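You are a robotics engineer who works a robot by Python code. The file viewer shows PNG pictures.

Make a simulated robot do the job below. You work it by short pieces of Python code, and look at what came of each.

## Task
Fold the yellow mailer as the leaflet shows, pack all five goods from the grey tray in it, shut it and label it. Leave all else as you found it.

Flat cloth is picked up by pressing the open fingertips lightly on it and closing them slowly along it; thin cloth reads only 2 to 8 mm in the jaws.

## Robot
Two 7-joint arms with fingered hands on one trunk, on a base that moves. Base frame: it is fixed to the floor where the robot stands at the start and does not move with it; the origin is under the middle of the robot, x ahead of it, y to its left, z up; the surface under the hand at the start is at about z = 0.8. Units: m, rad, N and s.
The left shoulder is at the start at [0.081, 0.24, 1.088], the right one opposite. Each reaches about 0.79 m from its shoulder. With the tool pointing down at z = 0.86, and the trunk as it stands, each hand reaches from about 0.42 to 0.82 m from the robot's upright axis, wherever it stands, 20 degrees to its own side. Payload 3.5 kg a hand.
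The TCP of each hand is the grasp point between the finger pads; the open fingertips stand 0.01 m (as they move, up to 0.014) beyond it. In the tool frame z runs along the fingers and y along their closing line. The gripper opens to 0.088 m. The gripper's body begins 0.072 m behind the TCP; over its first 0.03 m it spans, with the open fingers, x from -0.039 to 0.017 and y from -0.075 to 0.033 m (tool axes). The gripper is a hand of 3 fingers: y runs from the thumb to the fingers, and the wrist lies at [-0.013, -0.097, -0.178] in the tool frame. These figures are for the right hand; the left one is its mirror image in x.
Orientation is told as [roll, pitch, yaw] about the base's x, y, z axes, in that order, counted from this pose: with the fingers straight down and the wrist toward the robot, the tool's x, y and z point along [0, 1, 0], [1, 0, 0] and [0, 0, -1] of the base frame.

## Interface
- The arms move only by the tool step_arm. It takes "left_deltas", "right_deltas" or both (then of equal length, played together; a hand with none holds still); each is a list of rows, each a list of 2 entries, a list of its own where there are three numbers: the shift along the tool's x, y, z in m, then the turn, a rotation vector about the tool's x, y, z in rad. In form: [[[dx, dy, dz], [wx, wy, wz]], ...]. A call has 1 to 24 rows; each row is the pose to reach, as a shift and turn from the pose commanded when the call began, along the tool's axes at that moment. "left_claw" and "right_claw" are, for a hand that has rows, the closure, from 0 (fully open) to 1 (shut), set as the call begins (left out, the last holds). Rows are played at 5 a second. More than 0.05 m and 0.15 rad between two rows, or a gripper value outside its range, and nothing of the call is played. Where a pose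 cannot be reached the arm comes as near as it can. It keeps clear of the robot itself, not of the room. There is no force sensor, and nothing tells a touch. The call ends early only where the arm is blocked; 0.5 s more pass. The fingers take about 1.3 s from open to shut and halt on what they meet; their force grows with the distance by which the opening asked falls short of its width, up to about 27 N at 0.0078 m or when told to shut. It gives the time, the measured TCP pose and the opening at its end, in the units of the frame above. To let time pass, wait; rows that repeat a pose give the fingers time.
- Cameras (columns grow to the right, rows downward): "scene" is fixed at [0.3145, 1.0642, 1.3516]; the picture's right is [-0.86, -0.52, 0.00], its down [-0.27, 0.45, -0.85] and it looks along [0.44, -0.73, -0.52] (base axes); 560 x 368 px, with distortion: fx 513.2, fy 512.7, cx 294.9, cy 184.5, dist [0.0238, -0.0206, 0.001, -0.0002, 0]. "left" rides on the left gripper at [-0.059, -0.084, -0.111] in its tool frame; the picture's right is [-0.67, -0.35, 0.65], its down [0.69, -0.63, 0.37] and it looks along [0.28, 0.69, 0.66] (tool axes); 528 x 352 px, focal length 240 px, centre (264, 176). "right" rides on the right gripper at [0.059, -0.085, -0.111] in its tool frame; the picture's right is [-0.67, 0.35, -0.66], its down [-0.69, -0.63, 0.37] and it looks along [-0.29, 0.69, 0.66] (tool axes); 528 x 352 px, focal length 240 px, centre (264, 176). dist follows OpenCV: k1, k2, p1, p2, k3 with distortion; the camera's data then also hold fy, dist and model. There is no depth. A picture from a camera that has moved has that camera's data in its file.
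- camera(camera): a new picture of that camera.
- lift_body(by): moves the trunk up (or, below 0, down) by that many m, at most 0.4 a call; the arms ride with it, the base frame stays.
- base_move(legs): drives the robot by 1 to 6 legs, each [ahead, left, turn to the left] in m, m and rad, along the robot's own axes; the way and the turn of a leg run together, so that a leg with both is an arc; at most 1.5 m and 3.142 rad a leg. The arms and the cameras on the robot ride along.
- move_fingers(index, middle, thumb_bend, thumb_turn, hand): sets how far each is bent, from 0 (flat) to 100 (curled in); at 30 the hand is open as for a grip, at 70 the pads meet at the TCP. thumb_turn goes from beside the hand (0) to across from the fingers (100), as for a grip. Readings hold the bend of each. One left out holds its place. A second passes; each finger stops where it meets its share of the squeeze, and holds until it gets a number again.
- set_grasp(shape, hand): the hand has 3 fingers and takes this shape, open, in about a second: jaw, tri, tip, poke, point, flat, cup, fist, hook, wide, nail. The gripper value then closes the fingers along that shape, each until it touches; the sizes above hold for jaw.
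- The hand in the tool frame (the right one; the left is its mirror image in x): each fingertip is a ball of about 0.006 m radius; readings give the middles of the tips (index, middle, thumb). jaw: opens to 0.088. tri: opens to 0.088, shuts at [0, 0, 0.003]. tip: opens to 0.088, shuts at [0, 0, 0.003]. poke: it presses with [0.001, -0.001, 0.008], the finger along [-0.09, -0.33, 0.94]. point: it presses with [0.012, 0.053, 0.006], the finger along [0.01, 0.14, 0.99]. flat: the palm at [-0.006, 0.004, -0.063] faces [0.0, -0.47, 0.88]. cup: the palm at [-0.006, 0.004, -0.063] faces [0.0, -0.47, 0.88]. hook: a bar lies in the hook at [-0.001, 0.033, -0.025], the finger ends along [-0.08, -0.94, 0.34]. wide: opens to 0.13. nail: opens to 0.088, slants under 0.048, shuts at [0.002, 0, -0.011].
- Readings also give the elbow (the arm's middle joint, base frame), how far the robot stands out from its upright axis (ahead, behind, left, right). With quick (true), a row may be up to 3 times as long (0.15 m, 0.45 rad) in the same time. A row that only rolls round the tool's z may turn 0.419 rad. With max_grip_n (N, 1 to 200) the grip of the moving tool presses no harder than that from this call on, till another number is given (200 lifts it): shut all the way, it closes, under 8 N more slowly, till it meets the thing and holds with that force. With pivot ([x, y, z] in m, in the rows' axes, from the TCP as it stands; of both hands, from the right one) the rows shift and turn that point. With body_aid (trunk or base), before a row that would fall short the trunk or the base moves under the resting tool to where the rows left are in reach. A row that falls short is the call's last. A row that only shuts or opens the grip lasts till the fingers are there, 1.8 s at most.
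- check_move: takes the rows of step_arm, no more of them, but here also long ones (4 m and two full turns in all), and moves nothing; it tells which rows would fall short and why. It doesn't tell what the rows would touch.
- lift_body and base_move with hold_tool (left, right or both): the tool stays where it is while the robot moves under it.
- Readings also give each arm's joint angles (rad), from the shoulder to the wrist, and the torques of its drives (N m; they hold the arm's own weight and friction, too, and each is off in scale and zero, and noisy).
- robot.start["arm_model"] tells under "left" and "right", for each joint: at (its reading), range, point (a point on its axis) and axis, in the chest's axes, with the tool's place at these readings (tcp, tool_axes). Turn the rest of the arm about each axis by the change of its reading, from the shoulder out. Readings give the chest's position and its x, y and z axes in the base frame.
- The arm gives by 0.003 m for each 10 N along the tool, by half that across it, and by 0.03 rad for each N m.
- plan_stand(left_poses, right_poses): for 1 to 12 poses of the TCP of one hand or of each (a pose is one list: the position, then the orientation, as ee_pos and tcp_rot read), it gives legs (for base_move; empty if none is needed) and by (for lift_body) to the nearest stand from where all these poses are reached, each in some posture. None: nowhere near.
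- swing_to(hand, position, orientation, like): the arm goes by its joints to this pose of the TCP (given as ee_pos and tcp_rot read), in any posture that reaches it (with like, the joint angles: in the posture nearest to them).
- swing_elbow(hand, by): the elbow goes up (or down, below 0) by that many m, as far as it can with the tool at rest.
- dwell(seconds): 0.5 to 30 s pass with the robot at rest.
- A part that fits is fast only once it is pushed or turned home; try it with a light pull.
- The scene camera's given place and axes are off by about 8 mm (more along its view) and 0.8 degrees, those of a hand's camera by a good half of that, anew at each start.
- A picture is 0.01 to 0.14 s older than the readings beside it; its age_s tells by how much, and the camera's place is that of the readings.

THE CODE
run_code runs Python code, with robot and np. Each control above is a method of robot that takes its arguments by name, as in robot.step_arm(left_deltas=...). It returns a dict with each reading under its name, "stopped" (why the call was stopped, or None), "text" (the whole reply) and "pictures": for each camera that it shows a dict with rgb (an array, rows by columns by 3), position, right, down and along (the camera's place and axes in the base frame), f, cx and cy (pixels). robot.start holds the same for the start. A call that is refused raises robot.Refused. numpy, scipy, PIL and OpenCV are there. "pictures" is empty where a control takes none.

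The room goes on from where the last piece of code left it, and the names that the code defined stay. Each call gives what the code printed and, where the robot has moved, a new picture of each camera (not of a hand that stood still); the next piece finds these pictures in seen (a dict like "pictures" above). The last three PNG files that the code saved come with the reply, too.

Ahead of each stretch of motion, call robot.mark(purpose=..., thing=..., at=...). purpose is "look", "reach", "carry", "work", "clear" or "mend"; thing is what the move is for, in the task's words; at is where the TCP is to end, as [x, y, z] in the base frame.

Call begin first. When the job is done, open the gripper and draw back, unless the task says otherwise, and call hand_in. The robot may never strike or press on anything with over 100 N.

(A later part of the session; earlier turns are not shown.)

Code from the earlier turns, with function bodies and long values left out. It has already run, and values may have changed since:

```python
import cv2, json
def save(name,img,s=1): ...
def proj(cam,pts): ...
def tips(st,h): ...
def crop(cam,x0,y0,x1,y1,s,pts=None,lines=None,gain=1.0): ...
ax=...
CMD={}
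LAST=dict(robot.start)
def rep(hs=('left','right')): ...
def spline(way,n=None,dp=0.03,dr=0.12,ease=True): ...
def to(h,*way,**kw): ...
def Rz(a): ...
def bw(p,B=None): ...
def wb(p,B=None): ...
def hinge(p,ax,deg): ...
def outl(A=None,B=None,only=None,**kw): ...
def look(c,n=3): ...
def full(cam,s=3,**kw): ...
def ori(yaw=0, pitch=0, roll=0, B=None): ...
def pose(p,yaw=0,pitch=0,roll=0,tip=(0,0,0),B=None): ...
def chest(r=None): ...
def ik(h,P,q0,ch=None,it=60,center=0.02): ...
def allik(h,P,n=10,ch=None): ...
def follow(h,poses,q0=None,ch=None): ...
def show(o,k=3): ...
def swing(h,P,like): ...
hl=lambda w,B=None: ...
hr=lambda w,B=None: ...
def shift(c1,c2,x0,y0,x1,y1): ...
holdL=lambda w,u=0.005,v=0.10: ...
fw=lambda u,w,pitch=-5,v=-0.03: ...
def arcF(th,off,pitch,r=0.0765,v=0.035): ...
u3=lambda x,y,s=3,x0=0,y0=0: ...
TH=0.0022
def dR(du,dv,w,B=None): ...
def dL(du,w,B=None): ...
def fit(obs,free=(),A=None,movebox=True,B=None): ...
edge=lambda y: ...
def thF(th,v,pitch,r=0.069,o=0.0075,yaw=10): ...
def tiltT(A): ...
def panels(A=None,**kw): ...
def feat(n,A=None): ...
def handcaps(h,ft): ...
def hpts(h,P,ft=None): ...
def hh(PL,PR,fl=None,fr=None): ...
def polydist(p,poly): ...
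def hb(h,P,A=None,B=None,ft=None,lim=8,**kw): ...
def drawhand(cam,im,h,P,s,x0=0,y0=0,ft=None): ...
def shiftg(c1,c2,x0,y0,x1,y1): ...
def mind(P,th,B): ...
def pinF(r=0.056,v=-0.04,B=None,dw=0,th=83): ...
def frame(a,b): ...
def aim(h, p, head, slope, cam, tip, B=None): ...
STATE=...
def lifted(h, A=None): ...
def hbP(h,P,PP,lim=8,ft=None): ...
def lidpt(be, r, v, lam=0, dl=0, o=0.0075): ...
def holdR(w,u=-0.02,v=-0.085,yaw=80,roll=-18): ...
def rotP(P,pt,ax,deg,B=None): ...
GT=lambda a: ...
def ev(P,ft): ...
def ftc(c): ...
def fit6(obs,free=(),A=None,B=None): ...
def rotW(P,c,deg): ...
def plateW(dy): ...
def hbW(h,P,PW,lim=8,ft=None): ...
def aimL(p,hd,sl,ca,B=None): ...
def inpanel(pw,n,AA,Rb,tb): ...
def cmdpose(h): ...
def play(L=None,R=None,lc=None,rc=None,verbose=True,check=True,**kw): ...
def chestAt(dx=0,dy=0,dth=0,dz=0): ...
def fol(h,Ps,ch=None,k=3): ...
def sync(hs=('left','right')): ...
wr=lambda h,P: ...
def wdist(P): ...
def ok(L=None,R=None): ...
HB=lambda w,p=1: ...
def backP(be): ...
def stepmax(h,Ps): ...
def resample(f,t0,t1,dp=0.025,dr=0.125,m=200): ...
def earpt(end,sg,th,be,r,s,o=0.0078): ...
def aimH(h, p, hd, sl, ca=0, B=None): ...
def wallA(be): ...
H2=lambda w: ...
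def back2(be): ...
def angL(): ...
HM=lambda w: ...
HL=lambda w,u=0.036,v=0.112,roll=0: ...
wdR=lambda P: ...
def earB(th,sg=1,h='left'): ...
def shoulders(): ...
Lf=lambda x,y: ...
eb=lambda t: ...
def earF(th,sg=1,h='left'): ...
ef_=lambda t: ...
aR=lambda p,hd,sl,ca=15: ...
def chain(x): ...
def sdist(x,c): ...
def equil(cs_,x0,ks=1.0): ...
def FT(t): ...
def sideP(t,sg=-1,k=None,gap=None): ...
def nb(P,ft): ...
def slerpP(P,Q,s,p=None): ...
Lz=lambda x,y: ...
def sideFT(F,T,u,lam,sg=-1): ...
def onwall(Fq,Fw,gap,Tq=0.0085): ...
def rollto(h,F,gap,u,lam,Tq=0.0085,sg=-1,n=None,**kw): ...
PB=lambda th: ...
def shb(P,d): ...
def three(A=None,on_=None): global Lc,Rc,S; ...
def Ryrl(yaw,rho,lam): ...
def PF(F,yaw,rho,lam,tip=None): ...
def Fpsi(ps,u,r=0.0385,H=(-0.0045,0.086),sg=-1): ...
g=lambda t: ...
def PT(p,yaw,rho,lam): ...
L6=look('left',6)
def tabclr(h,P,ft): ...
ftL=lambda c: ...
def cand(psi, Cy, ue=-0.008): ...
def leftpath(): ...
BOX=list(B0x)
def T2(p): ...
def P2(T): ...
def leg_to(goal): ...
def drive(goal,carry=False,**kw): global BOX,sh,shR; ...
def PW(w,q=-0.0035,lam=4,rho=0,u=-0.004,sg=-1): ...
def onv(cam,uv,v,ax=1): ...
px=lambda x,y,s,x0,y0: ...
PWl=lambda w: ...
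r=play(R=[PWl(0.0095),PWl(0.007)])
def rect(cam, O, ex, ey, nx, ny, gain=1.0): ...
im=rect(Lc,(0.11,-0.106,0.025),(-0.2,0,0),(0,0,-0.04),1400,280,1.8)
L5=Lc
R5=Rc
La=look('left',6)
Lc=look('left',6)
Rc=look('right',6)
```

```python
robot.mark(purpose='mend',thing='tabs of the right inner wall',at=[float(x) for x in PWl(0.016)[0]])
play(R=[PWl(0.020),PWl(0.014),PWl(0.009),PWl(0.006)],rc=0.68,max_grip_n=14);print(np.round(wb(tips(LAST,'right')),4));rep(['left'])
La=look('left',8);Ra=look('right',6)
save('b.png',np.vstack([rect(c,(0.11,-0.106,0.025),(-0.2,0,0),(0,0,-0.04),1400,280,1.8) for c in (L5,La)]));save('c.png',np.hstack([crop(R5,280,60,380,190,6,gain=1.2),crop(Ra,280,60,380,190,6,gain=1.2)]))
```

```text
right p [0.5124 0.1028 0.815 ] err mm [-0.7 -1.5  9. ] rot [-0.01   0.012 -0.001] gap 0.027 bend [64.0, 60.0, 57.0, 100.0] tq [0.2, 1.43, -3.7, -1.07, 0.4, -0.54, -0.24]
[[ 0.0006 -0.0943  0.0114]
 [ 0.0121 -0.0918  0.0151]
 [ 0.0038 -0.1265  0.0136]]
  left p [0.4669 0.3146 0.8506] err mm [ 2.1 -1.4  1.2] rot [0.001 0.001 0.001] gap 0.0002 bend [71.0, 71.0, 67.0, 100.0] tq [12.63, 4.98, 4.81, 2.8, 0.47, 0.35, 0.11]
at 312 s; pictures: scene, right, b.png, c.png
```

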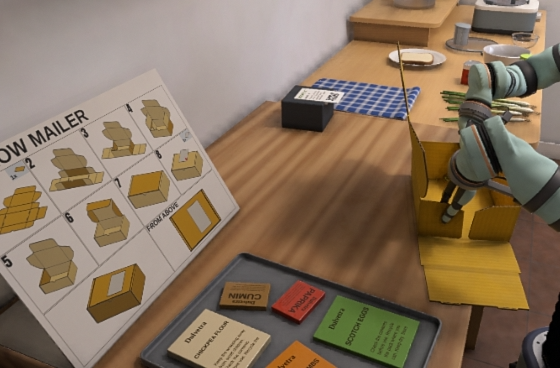

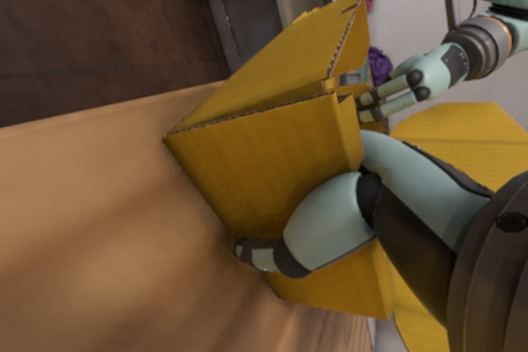

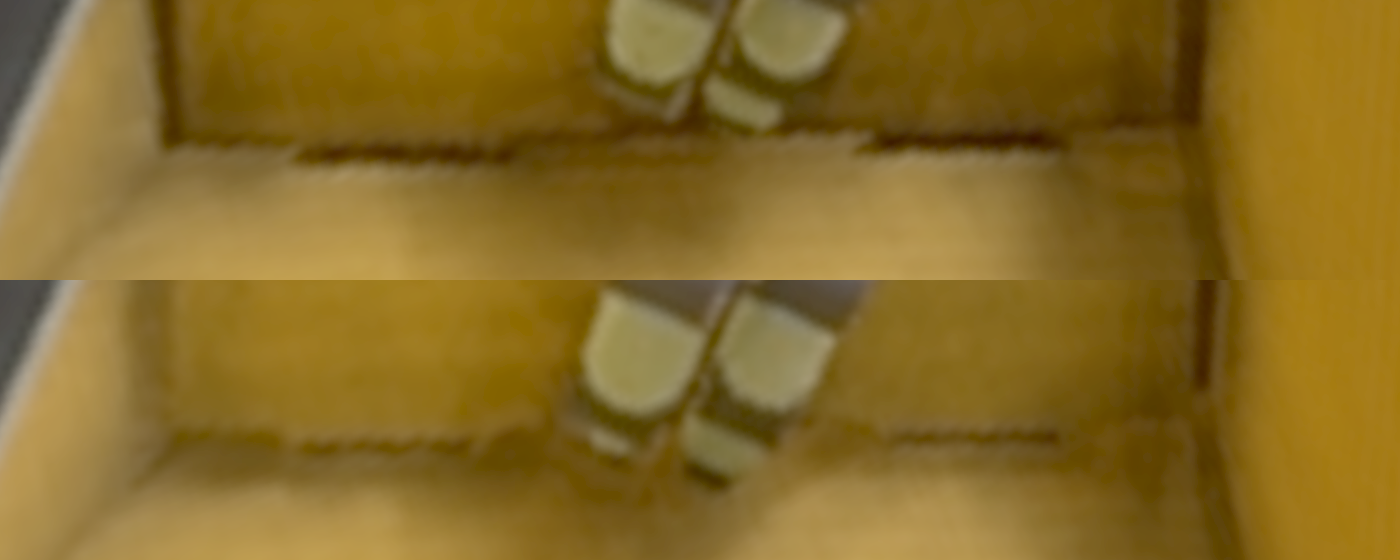

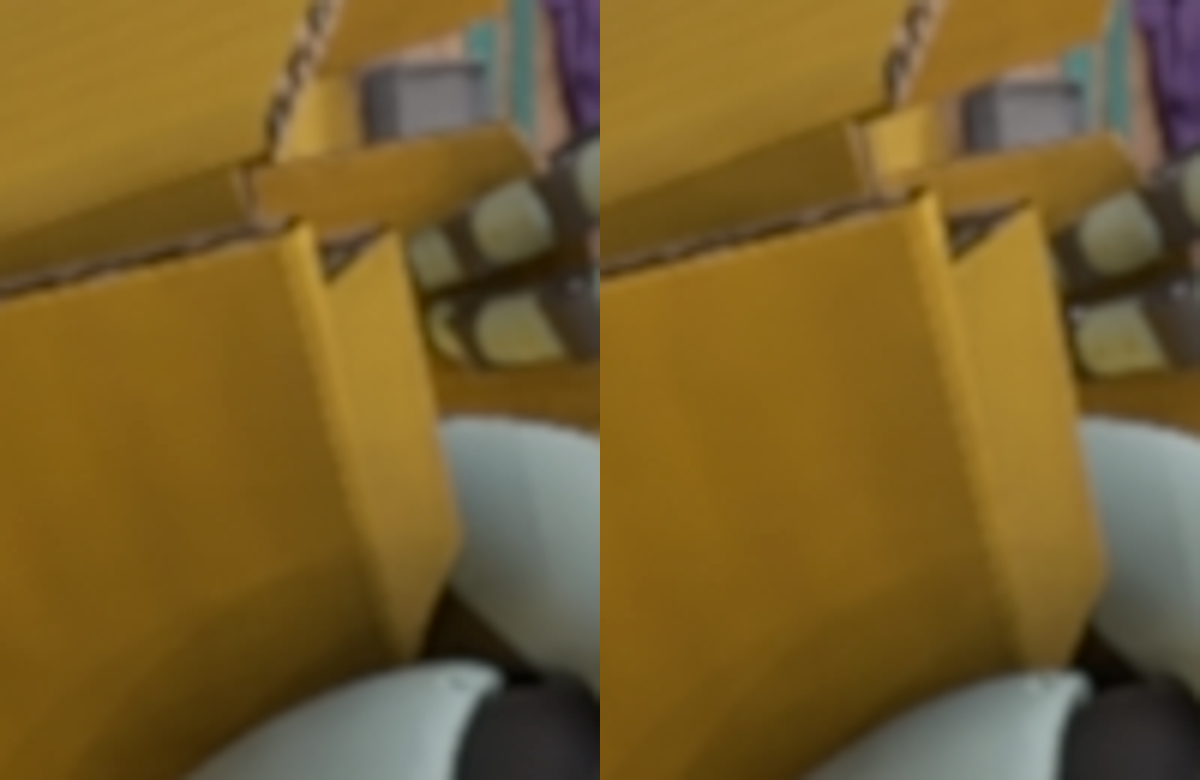

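```python
play(R=[PWl(0.003),PWl(0.000),PWl(0.000)]);print(np.round(wb(tips(LAST,'right')),4));rep(['left'])
Lb=look('left',8);Rb=look('right',6)
save('b.png',np.vstack([rect(c,(0.11,-0.106,0.025),(-0.2,0,0),(0,0,-0.04),1400,280,1.8) for c in (La,Lb)]));save('c.png',np.hstack([crop(Ra,305,65,385,145,8,gain=1.2),crop(Rb,305,65,385,145,8,gain=1.2)]))
save('a.png',crop(Rb,280,60,440,260,6,gain=1.5))
```

```text
right p [0.5129 0.1045 0.8145] err mm [-0.2  0.2 14.5] rot [-0.005  0.021  0.   ] gap 0.0305 bend [60.0, 57.0, 56.0, 100.0] tq [-4.14, 2.3, -7.73, -3.91, 0.31, -1.59, -0.3]
[[ 0.0019 -0.0901  0.011 ]
 [ 0.0138 -0.0865  0.0155]
 [ 0.0059 -0.1293  0.013 ]]
  left p [0.4666 0.3149 0.8507] err mm [ 1.8 -1.1  1.3] rot [0.001 0.001 0.003] gap 0.0002 bend [71.0, 71.0, 67.0, 100.0] tq [12.48, 5.88, 4.77, 3.18, 0.52, 0.33, 0.11]
at 313 s; pictures: scene, b.png, c.png, a.png
```

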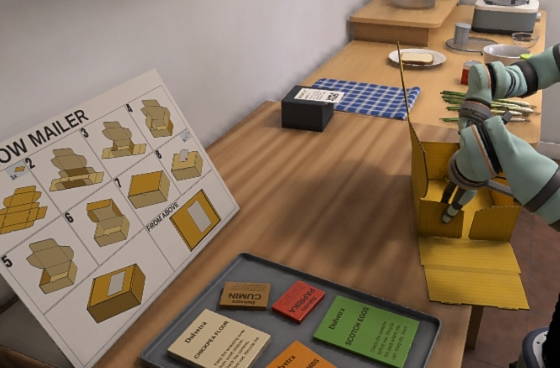

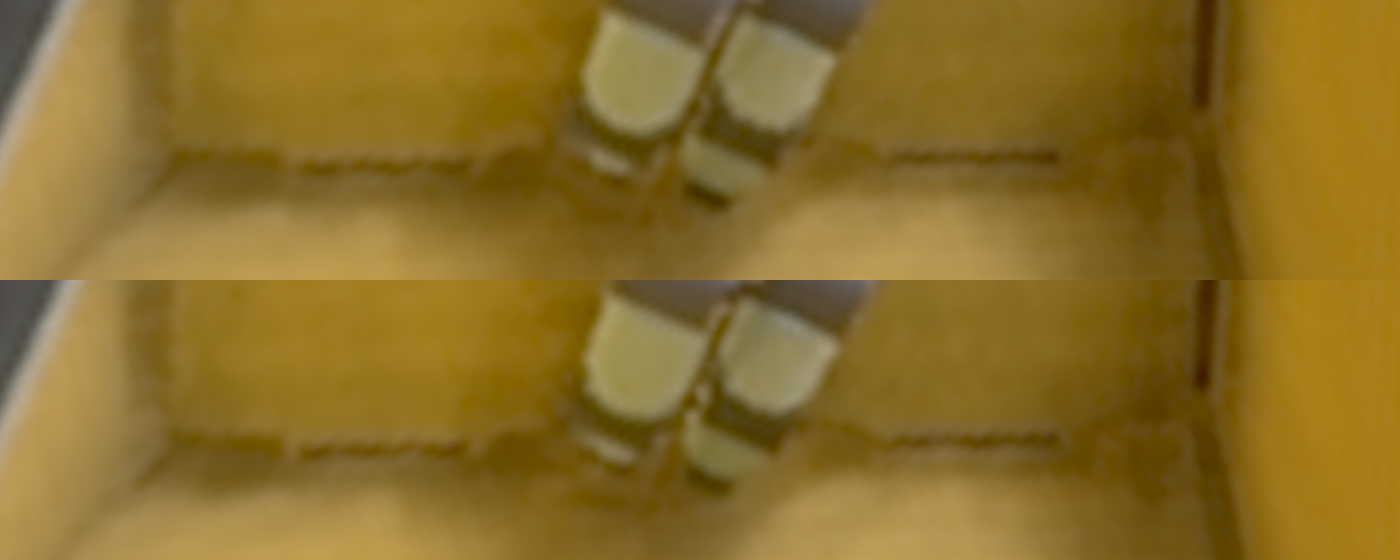

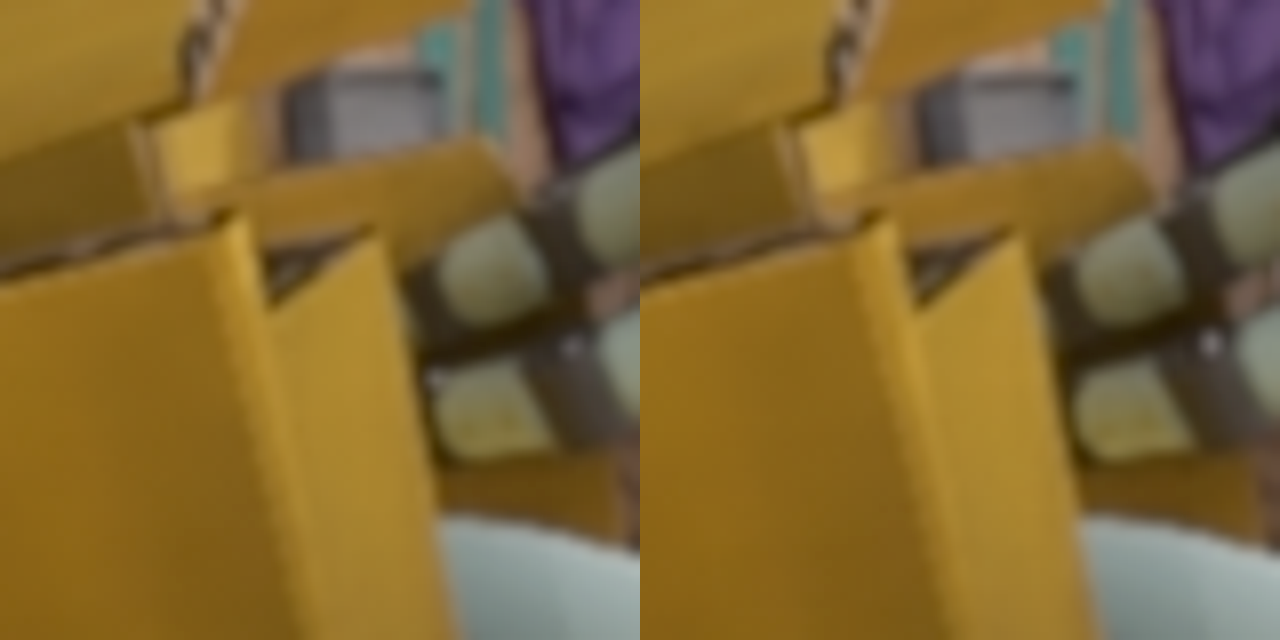

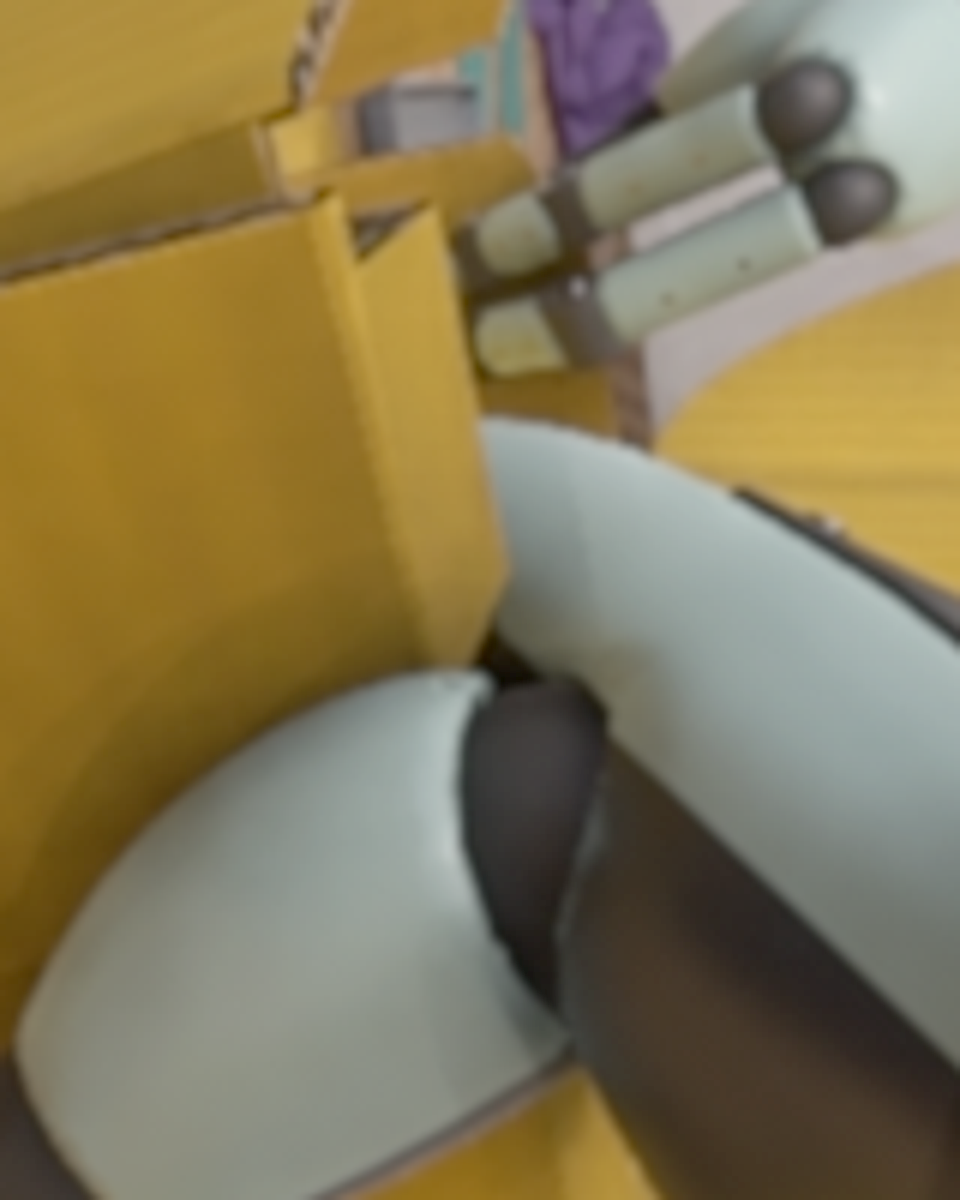

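```python
play(R=[PWl(0.004)],rc=0.80,max_grip_n=20);print(np.round(wb(tips(LAST,'right')),4))
Lc1=look('left',8);Rc1=look('right',6)
play(R=[PWl(0.004)],rc=0.92);print(np.round(wb(tips(LAST,'right')),4))
Lc2=look('left',8);Rc2=look('right',6)
save('b.png',np.vstack([rect(c,(0.11,-0.106,0.025),(-0.2,0,0),(0,0,-0.04),1400,280,1.8) for c in (Lb,Lc1,Lc2)]));save('c.png',np.hstack([crop(c,305,65,375,145,6,gain=1.2) for c in (Rb,Rc1,Rc2)]))
```

```text
right p [0.515  0.1018 0.8125] err mm [ 1.9 -2.5  8.5] rot [-0.018  0.014 -0.006] gap 0.0215 bend [72.0, 66.0, 60.0, 100.0] tq [0.23, 0.63, -4.36, 0.37, 0.64, -0.01, -0.3]
[[ 0.0002 -0.1054  0.0117]
 [ 0.0133 -0.0984  0.0155]
 [ 0.0056 -0.1278  0.0121]]
  right p [0.515  0.1016 0.8125] err mm [ 1.9 -2.7  8.5] rot [-0.022  0.009 -0.007] gap 0.021 bend [71.0, 66.0, 60.0, 100.0] tq [-0.02, 0.24, -3.93, 0.39, 0.68, 0.02, -0.29]
[[ 0.001  -0.1053  0.0105]
 [ 0.0134 -0.0987  0.0149]
 [ 0.0055 -0.128   0.0121]]
at 315 s; pictures: scene, right, b.png, c.png
```

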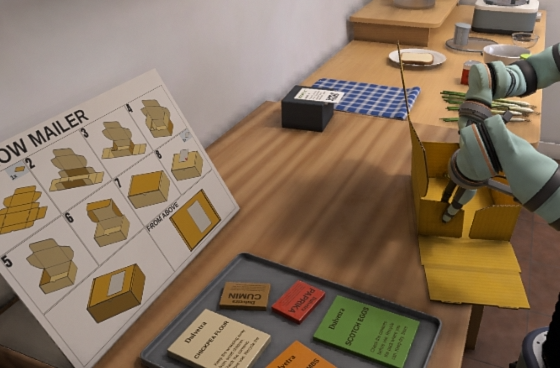

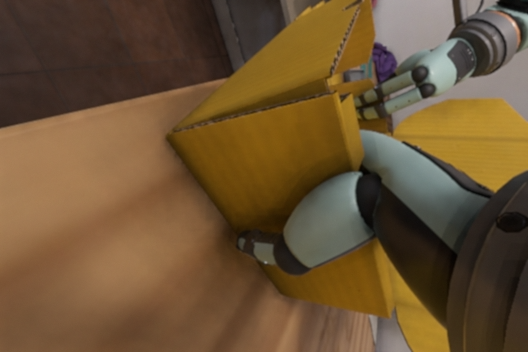

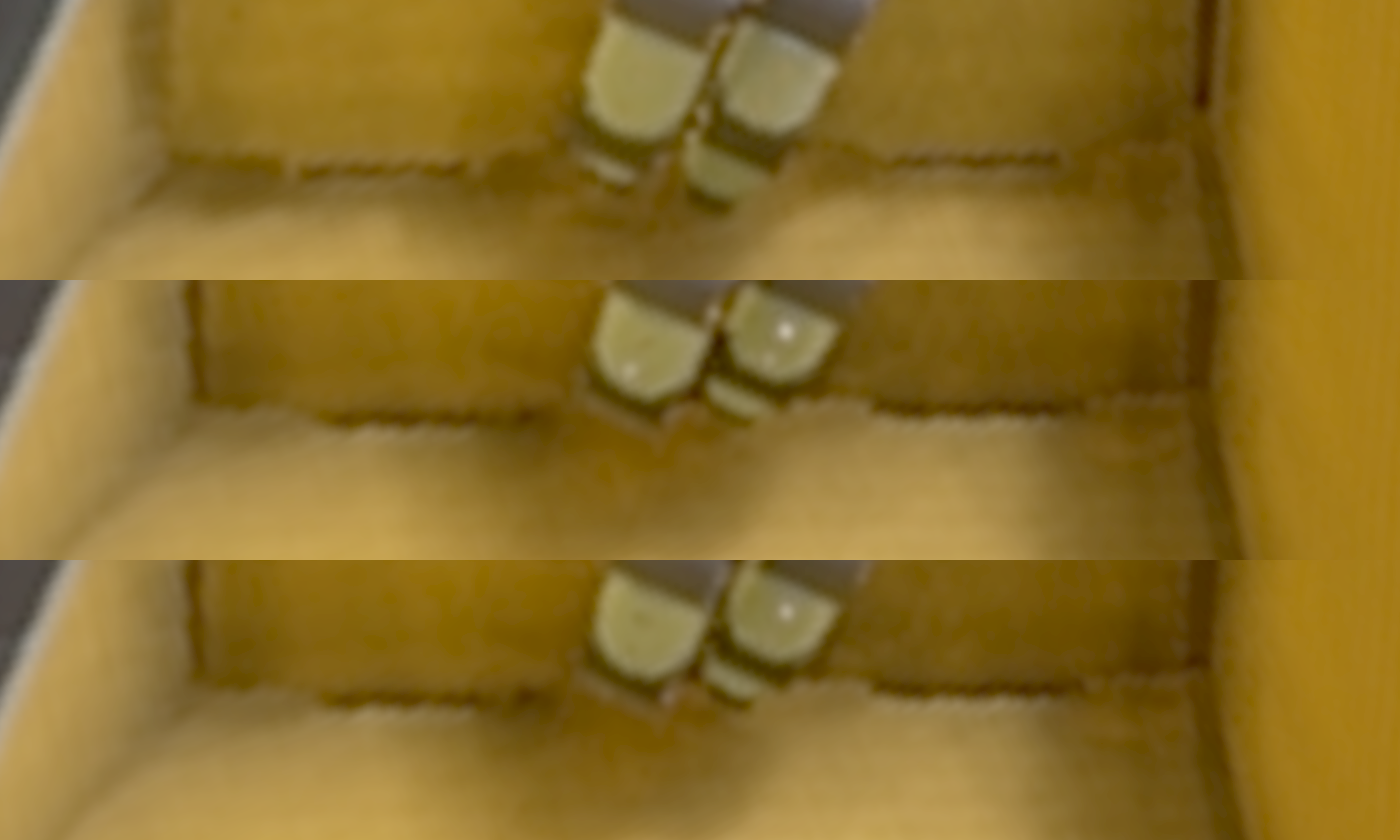

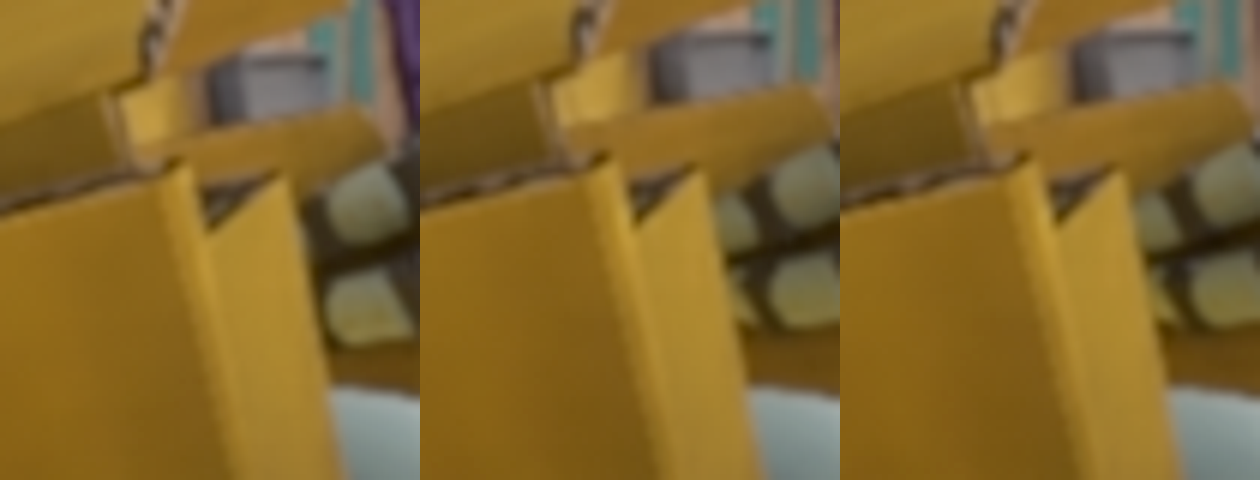

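```python
print(TH)
play(R=[PWl(0.010),PWl(0.016),PWl(0.017)],rc=1.0,max_grip_n=6);print(np.round(wb(tips(LAST,'right')),4))
Lc3=look('left',8);Rc3=look('right',6)
RR=lambda c:rect(c,(0.11,-0.108,0.02),(-0.2,0,0),(0,0,-0.035),1400,245,1.8)
save('b.png',np.vstack([RR(c) for c in (Lb,L5,Lc2,Lc3)]));save('c.png',np.hstack([crop(c,305,65,375,145,6,gain=1.2) for c in (Rb,Rc2,Rc3)]))
```

```text
0.0022
  right p [0.5143 0.1042 0.8171] err mm [ 1.2 -0.1  0.1] rot [ 0.002 -0.002  0.002] gap 0.0263 bend [59.0, 57.0, 58.0, 100.0] tq [6.47, 2.11, 3.7, 4.48, 0.12, 0.34, -0.12]
[[ 0.0012 -0.0898  0.0124]
 [ 0.0144 -0.088   0.0178]
 [ 0.0061 -0.1294  0.0143]]
at 316 s; pictures: scene, right, b.png, c.png
```

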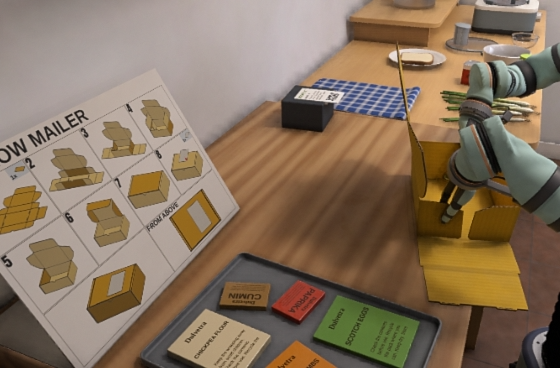

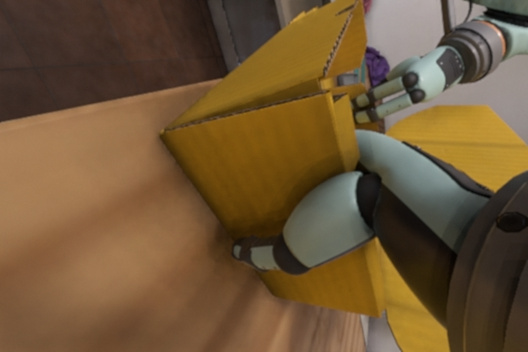

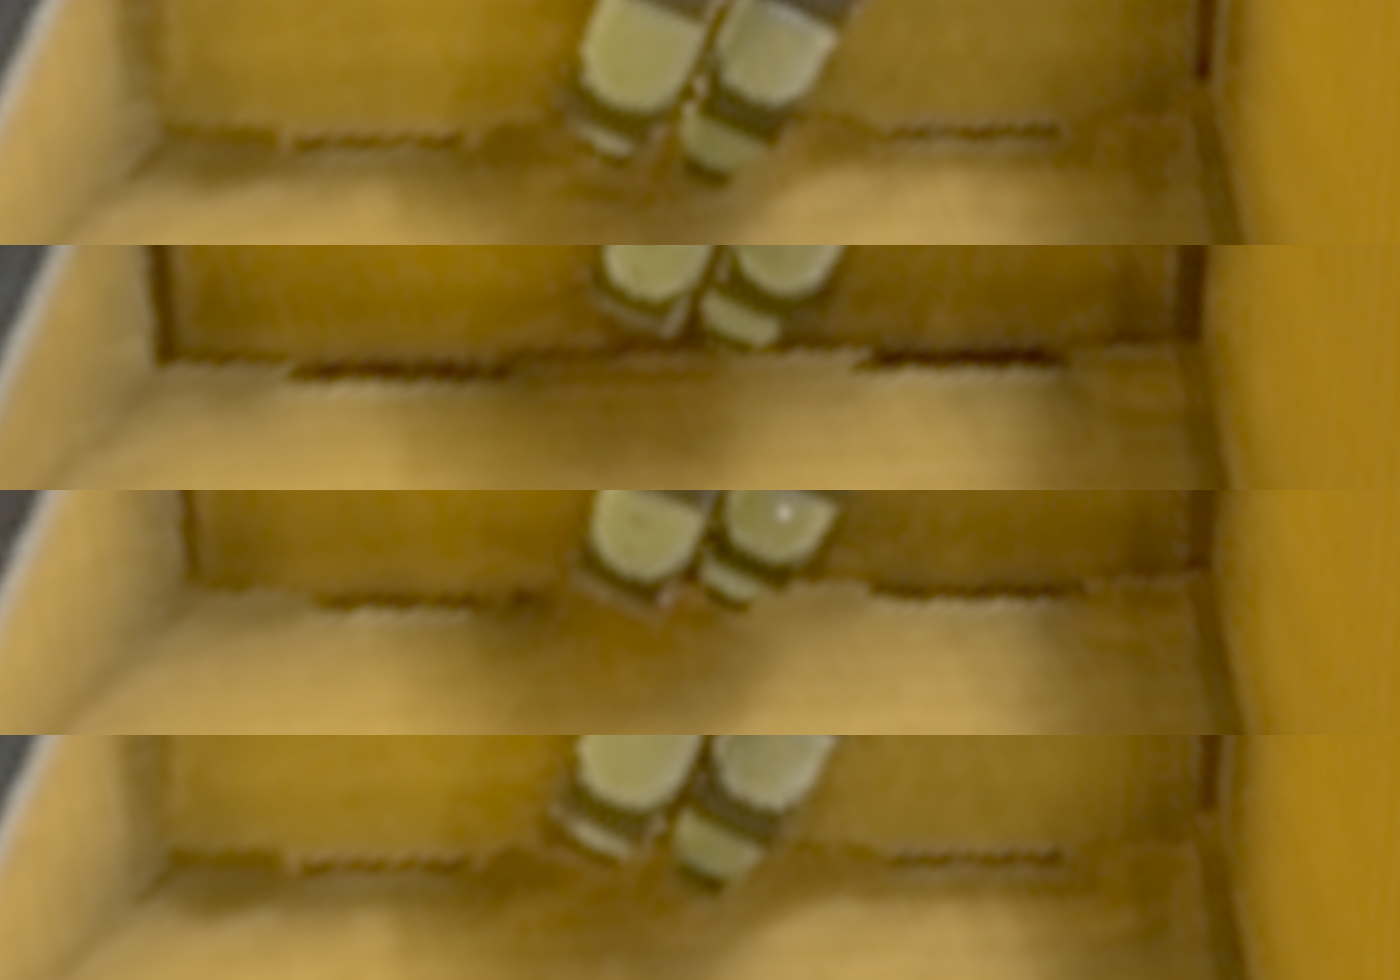

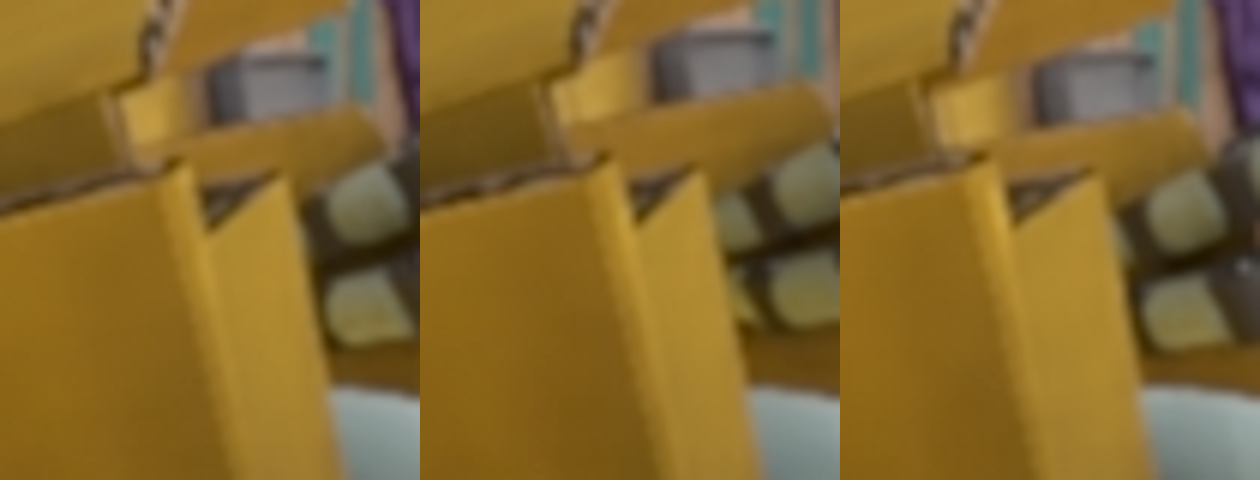

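```python
print(list(LAST.keys()))
S=look('scene',10)
im=rect(S,(0.11,0.09,0.002),(-0.21,0,0),(0,0.21,0),1260,1260,1.2)
save('a.png',im)
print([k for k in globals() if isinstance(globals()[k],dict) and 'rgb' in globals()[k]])
```

```text
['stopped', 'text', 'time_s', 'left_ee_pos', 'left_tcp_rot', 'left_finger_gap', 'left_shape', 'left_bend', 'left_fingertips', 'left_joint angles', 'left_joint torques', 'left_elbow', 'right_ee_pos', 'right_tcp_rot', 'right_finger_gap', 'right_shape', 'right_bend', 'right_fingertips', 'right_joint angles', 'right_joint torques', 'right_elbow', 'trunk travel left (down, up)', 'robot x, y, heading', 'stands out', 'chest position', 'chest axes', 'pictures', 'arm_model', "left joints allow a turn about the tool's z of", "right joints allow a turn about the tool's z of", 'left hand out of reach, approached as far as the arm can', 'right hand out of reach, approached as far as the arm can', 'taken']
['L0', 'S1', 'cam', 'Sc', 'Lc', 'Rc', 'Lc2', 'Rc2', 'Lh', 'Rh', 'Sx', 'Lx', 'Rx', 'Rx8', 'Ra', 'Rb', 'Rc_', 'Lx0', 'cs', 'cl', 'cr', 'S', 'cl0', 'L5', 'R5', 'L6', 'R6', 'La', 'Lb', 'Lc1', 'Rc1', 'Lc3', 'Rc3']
at 316 s; pictures: a.png
```

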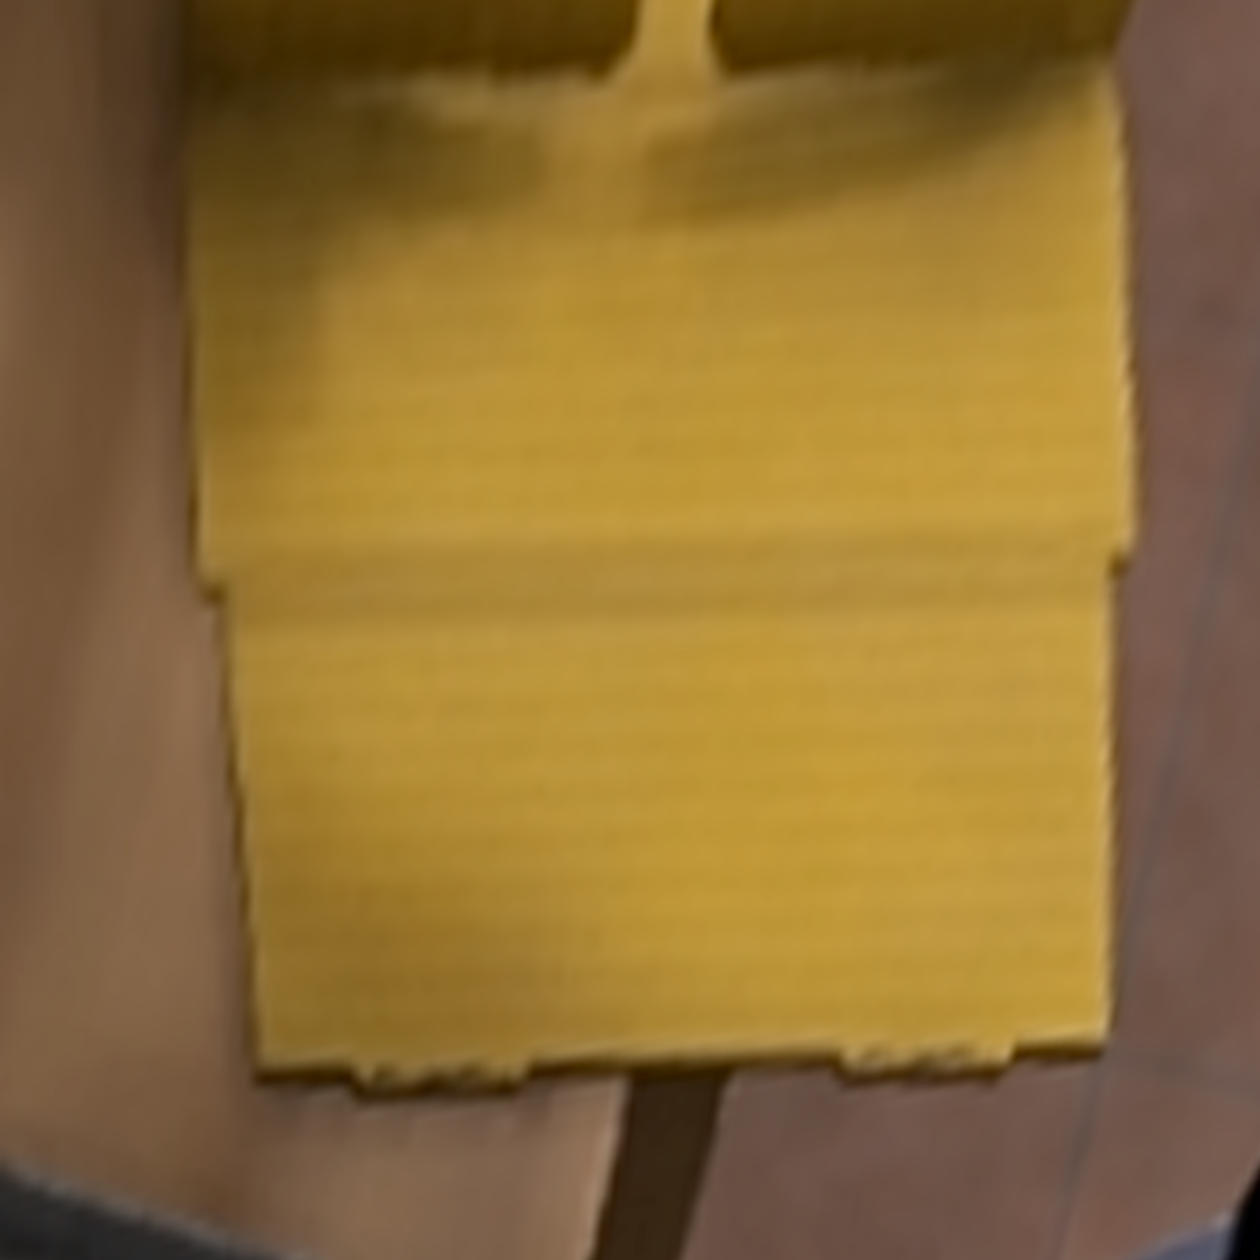

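```python
def grid(im,nx,ny,step):
    im=im.copy()
    for y in range(0,ny,step): cv2.line(im,(0,y),(25,y),(255,0,0),1)
    return im
ims=[grid(rect(c,(0.11,-0.106,0.10),(-0.2,0,0),(0,0,-0.115),1200,690,1.6),1200,690,60) for c in (L5,Lb)]
save('b.png',np.vstack(ims));print(wb(L5['position']))
```

```text
[-0.0468  0.1885  0.1429]
at 316 s; pictures: b.png
```

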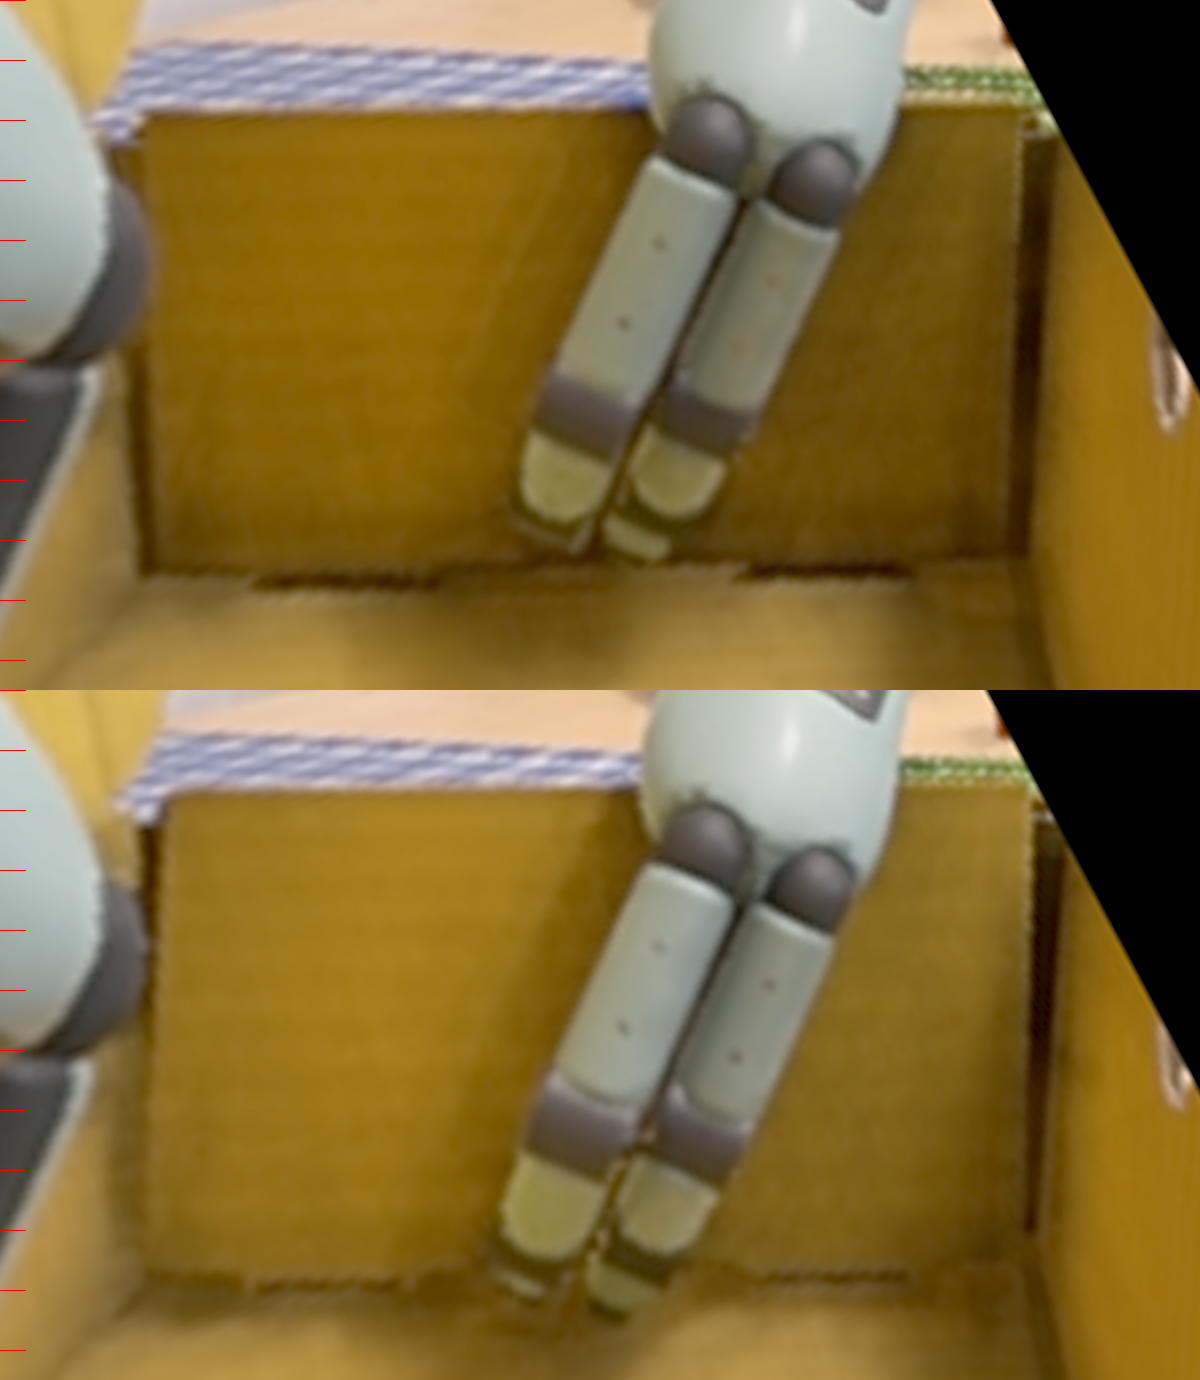

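```python
BOX=list(np.r_[bw((0.008,-0.002,0))[:2],BOX[2]]);PWl=lambda w:PW(w,lam=23,u=-0.004,q=-0.0055)
print(np.round(PWl(0.017)[0]-CMD['right'][0],4))
CAMT={'left':(np.array([-0.059,-0.084,-0.111]),np.array([[-0.67,-0.35,0.65],[0.69,-0.63,0.37],[0.28,0.69,0.66]])),'right':(np.array([0.059,-0.085,-0.111]),np.array([[-0.67,0.35,-0.66],[-0.69,-0.63,0.37],[-0.29,0.69,0.66]]))}
def camview(h,P,X):
    o,M=CAMT[h];c=P[0]+P[1]@o;d=M@(P[1].T@(X-c));return np.array([264+240*d[0]/d[2],176+240*d[1]/d[2]]),d,c
A={**STATE,'front':84,'back':85,'eBL':68,'eFL':82}
PP=panels(A);fl=ftL(0.95);pl,rl,nl=handcaps('left',fl);pr,rr,_=hpts('right',CMD['right'])
def clr(P):
    p=pl@P[1].T+P[0];q=wb(p);m=min((polydist(q,v)-rl).min() for v in PP.values());m=min(m,(q[:,2]-rl).min())
    return min(m,(np.linalg.norm(p[::2,None]-pr[None,::2],axis=2)-rl[::2,None]-rr[None,::2]).min()-0.006)
rng=np.random.default_rng(1);X=bw((0.04,-0.106,0.003));best=[]
import time;t0=time.time()
while time.time()-t0<40:
    c=bw((rng.uniform(-0.05,0.07),rng.uniform(-0.06,0.08),rng.uniform(0.03,0.12)))
    R=Rz(BOX[2])@Ryrl(rng.uniform(-180,40),rng.uniform(-20,90),rng.uniform(-60,60));P=(c-R@CAMT['left'][0],R)
    uv,d,_=camview('left',P,X)
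    if d[2]<0 or not(20<uv[0]<510 and 15<uv[1]<335) or not(uv[0]>310 or uv[1]<115): continue
    dist=np.linalg.norm(d)
    if dist>0.17 or not 0.27<wdist(P)<0.57: continue
    k=clr(P)
    if k>0.007: best.append((dist,k,P,uv,wb(c)))
best.sort(key=lambda a:a[0]);print(len(best))
for dist,k,P,uv,c in best[:14]:
    e=wb(X)-c;print(round(dist,3),round(k,3),'cam',np.round(c,3),'el',round(np.degrees(np.arctan2(-e[2],-e[1]))),'tcp',np.round(wb(P[0]),3),'uv',np.round(uv),'z',np.round(Rz(-BOX[2])@P[1][:,2],2),'y',np.round(Rz(-BOX[2])@P[1][:,1],2),round(follow('left',spline([CMD['left'],P]))[-1][1],3))
```

```text
[0. 0. 0.]
10
0.079 0.009 cam [ 0.031 -0.053  0.062] el 48 tcp [ 0.061 -0.201  0.051] uv [483. 156.] z [ 0.52 -0.6  -0.61] y [-0.69 -0.72  0.12] 0.0
0.102 0.009 cam [ 0.006 -0.044  0.077] el 50 tcp [ 0.081 -0.175  0.067] uv [496. 211.] z [ 0.57 -0.47 -0.67] y [-0.37 -0.88  0.3 ] 0.0
0.135 0.007 cam [-0.04  -0.017  0.064] el 34 tcp [ 0.067 -0.116  0.104] uv [498. 304.] z [ 0.6  -0.65 -0.46] y [-0.08 -0.62  0.78] 0.0
0.137 0.009 cam [-0.006 -0.037  0.113] el 58 tcp [ 0.065 -0.167  0.082] uv [492. 290.] z [ 0.37 -0.46 -0.8 ] y [-0.26 -0.88  0.39] 0.0
0.151 0.008 cam [-0.044 -0.006  0.08 ] el 38 tcp [ 0.055 -0.118  0.108] uv [488. 224.] z [ 0.71 -0.49 -0.5 ] y [-0.23 -0.84  0.49] 0.0
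0.156 0.01 cam [-0.042  0.008  0.073] el 32 tcp [ 0.037 -0.117  0.104] uv [468. 271.] z [ 0.57 -0.65 -0.5 ] y [-0.34 -0.75  0.57] 0.0
0.158 0.009 cam [0.019 0.015 0.103] el 40 tcp [ 0.043 -0.134  0.105] uv [476. 215.] z [ 0.38 -0.69 -0.62] y [-0.67 -0.67  0.33] 0.0
0.165 0.009 cam [-0.026  0.033  0.064] el 24 tcp [ 0.049 -0.087  0.118] uv [507. 288.] z [ 0.45 -0.81 -0.37] y [-0.3  -0.53  0.79] 0.0
0.167 0.009 cam [-0.023 -0.002  0.118] el 48 tcp [ 0.048 -0.136  0.117] uv [506. 263.] z [ 0.49 -0.56 -0.67] y [-0.36 -0.83  0.43] 0.0
0.169 0.015 cam [-0.043  0.015  0.09 ] el 36 tcp [ 0.047 -0.103  0.119] uv [487. 193.] z [ 0.73 -0.5  -0.46] y [-0.32 -0.85  0.41] 0.0
at 316 s; pictures: none, as the robot has not moved
```

```python
import matplotlib;matplotlib.use('Agg');import matplotlib.pyplot as plt
fig,ax=plt.subplots(2,3,figsize=(15,11))
for a,(nm,c) in zip(ax.ravel(),(('33N pinched',R5),('30N open',Ra),('48N open',Rb),('28N pinched',Rc1),('28N pinched2',Rc2),('free',Rc3))):
    a.imshow((c['rgb']/255.)**0.8,interpolation='lanczos');a.set_xlim(312,368);a.set_ylim(122,68);a.set_title(nm);a.grid(alpha=0.3)
plt.tight_layout();plt.savefig('a.png',dpi=90)
```

```text
Traceback (most recent call last):
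  File "code164", line 1, in <module>
    import matplotlib;matplotlib.use('Agg');import matplotlib.pyplot as plt
    ^^^^^^^^^^^^^^^^^
ModuleNotFoundError: No module named 'matplotlib'
at 316 s; pictures: none, as the robot has not moved
```

```python
from scipy.ndimage import map_coordinates
out=[]
for nm,c in (('33N pinched',R5),('30N open',Ra),('48N open',Rb),('28N pinched',Rc1),('28N pinched2',Rc2),('free',Rc3)):
    g=c['rgb'].astype(float);xs=np.arange(320,372,0.25);prof=np.zeros((len(xs),3))
    for y in np.arange(133,146,1.0):
        for k in range(3): prof[:,k]+=map_coordinates(g[...,k],[np.full(len(xs),y)-(xs-345)*0.0,xs+(y-139)*0.2],order=3)/13
    d=np.gradient(prof[:,0]);db=np.gradient(prof[:,2])
    i1=np.argmax(d[:110]);i2=np.argmax(db)
    print(nm,'outer',xs[i1],'inner',xs[i2],'w',xs[i2]-xs[i1])
    out.append(crop(c,312,68,372,150,5,gain=1.2))
save('a.png',np.vstack([np.hstack(out[:3]),np.hstack(out[3:])]),1.4)
```

```text
33N pinched outer 336.5 inner 353.75 w 17.25
30N open outer 341.25 inner 360.5 w 19.25
48N open outer 342.25 inner 360.75 w 18.5
28N pinched outer 343.25 inner 360.5 w 17.25
28N pinched2 outer 343.5 inner 360.25 w 16.75
free outer 336.0 inner 355.75 w 19.75
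at 316 s; pictures: a.png
```

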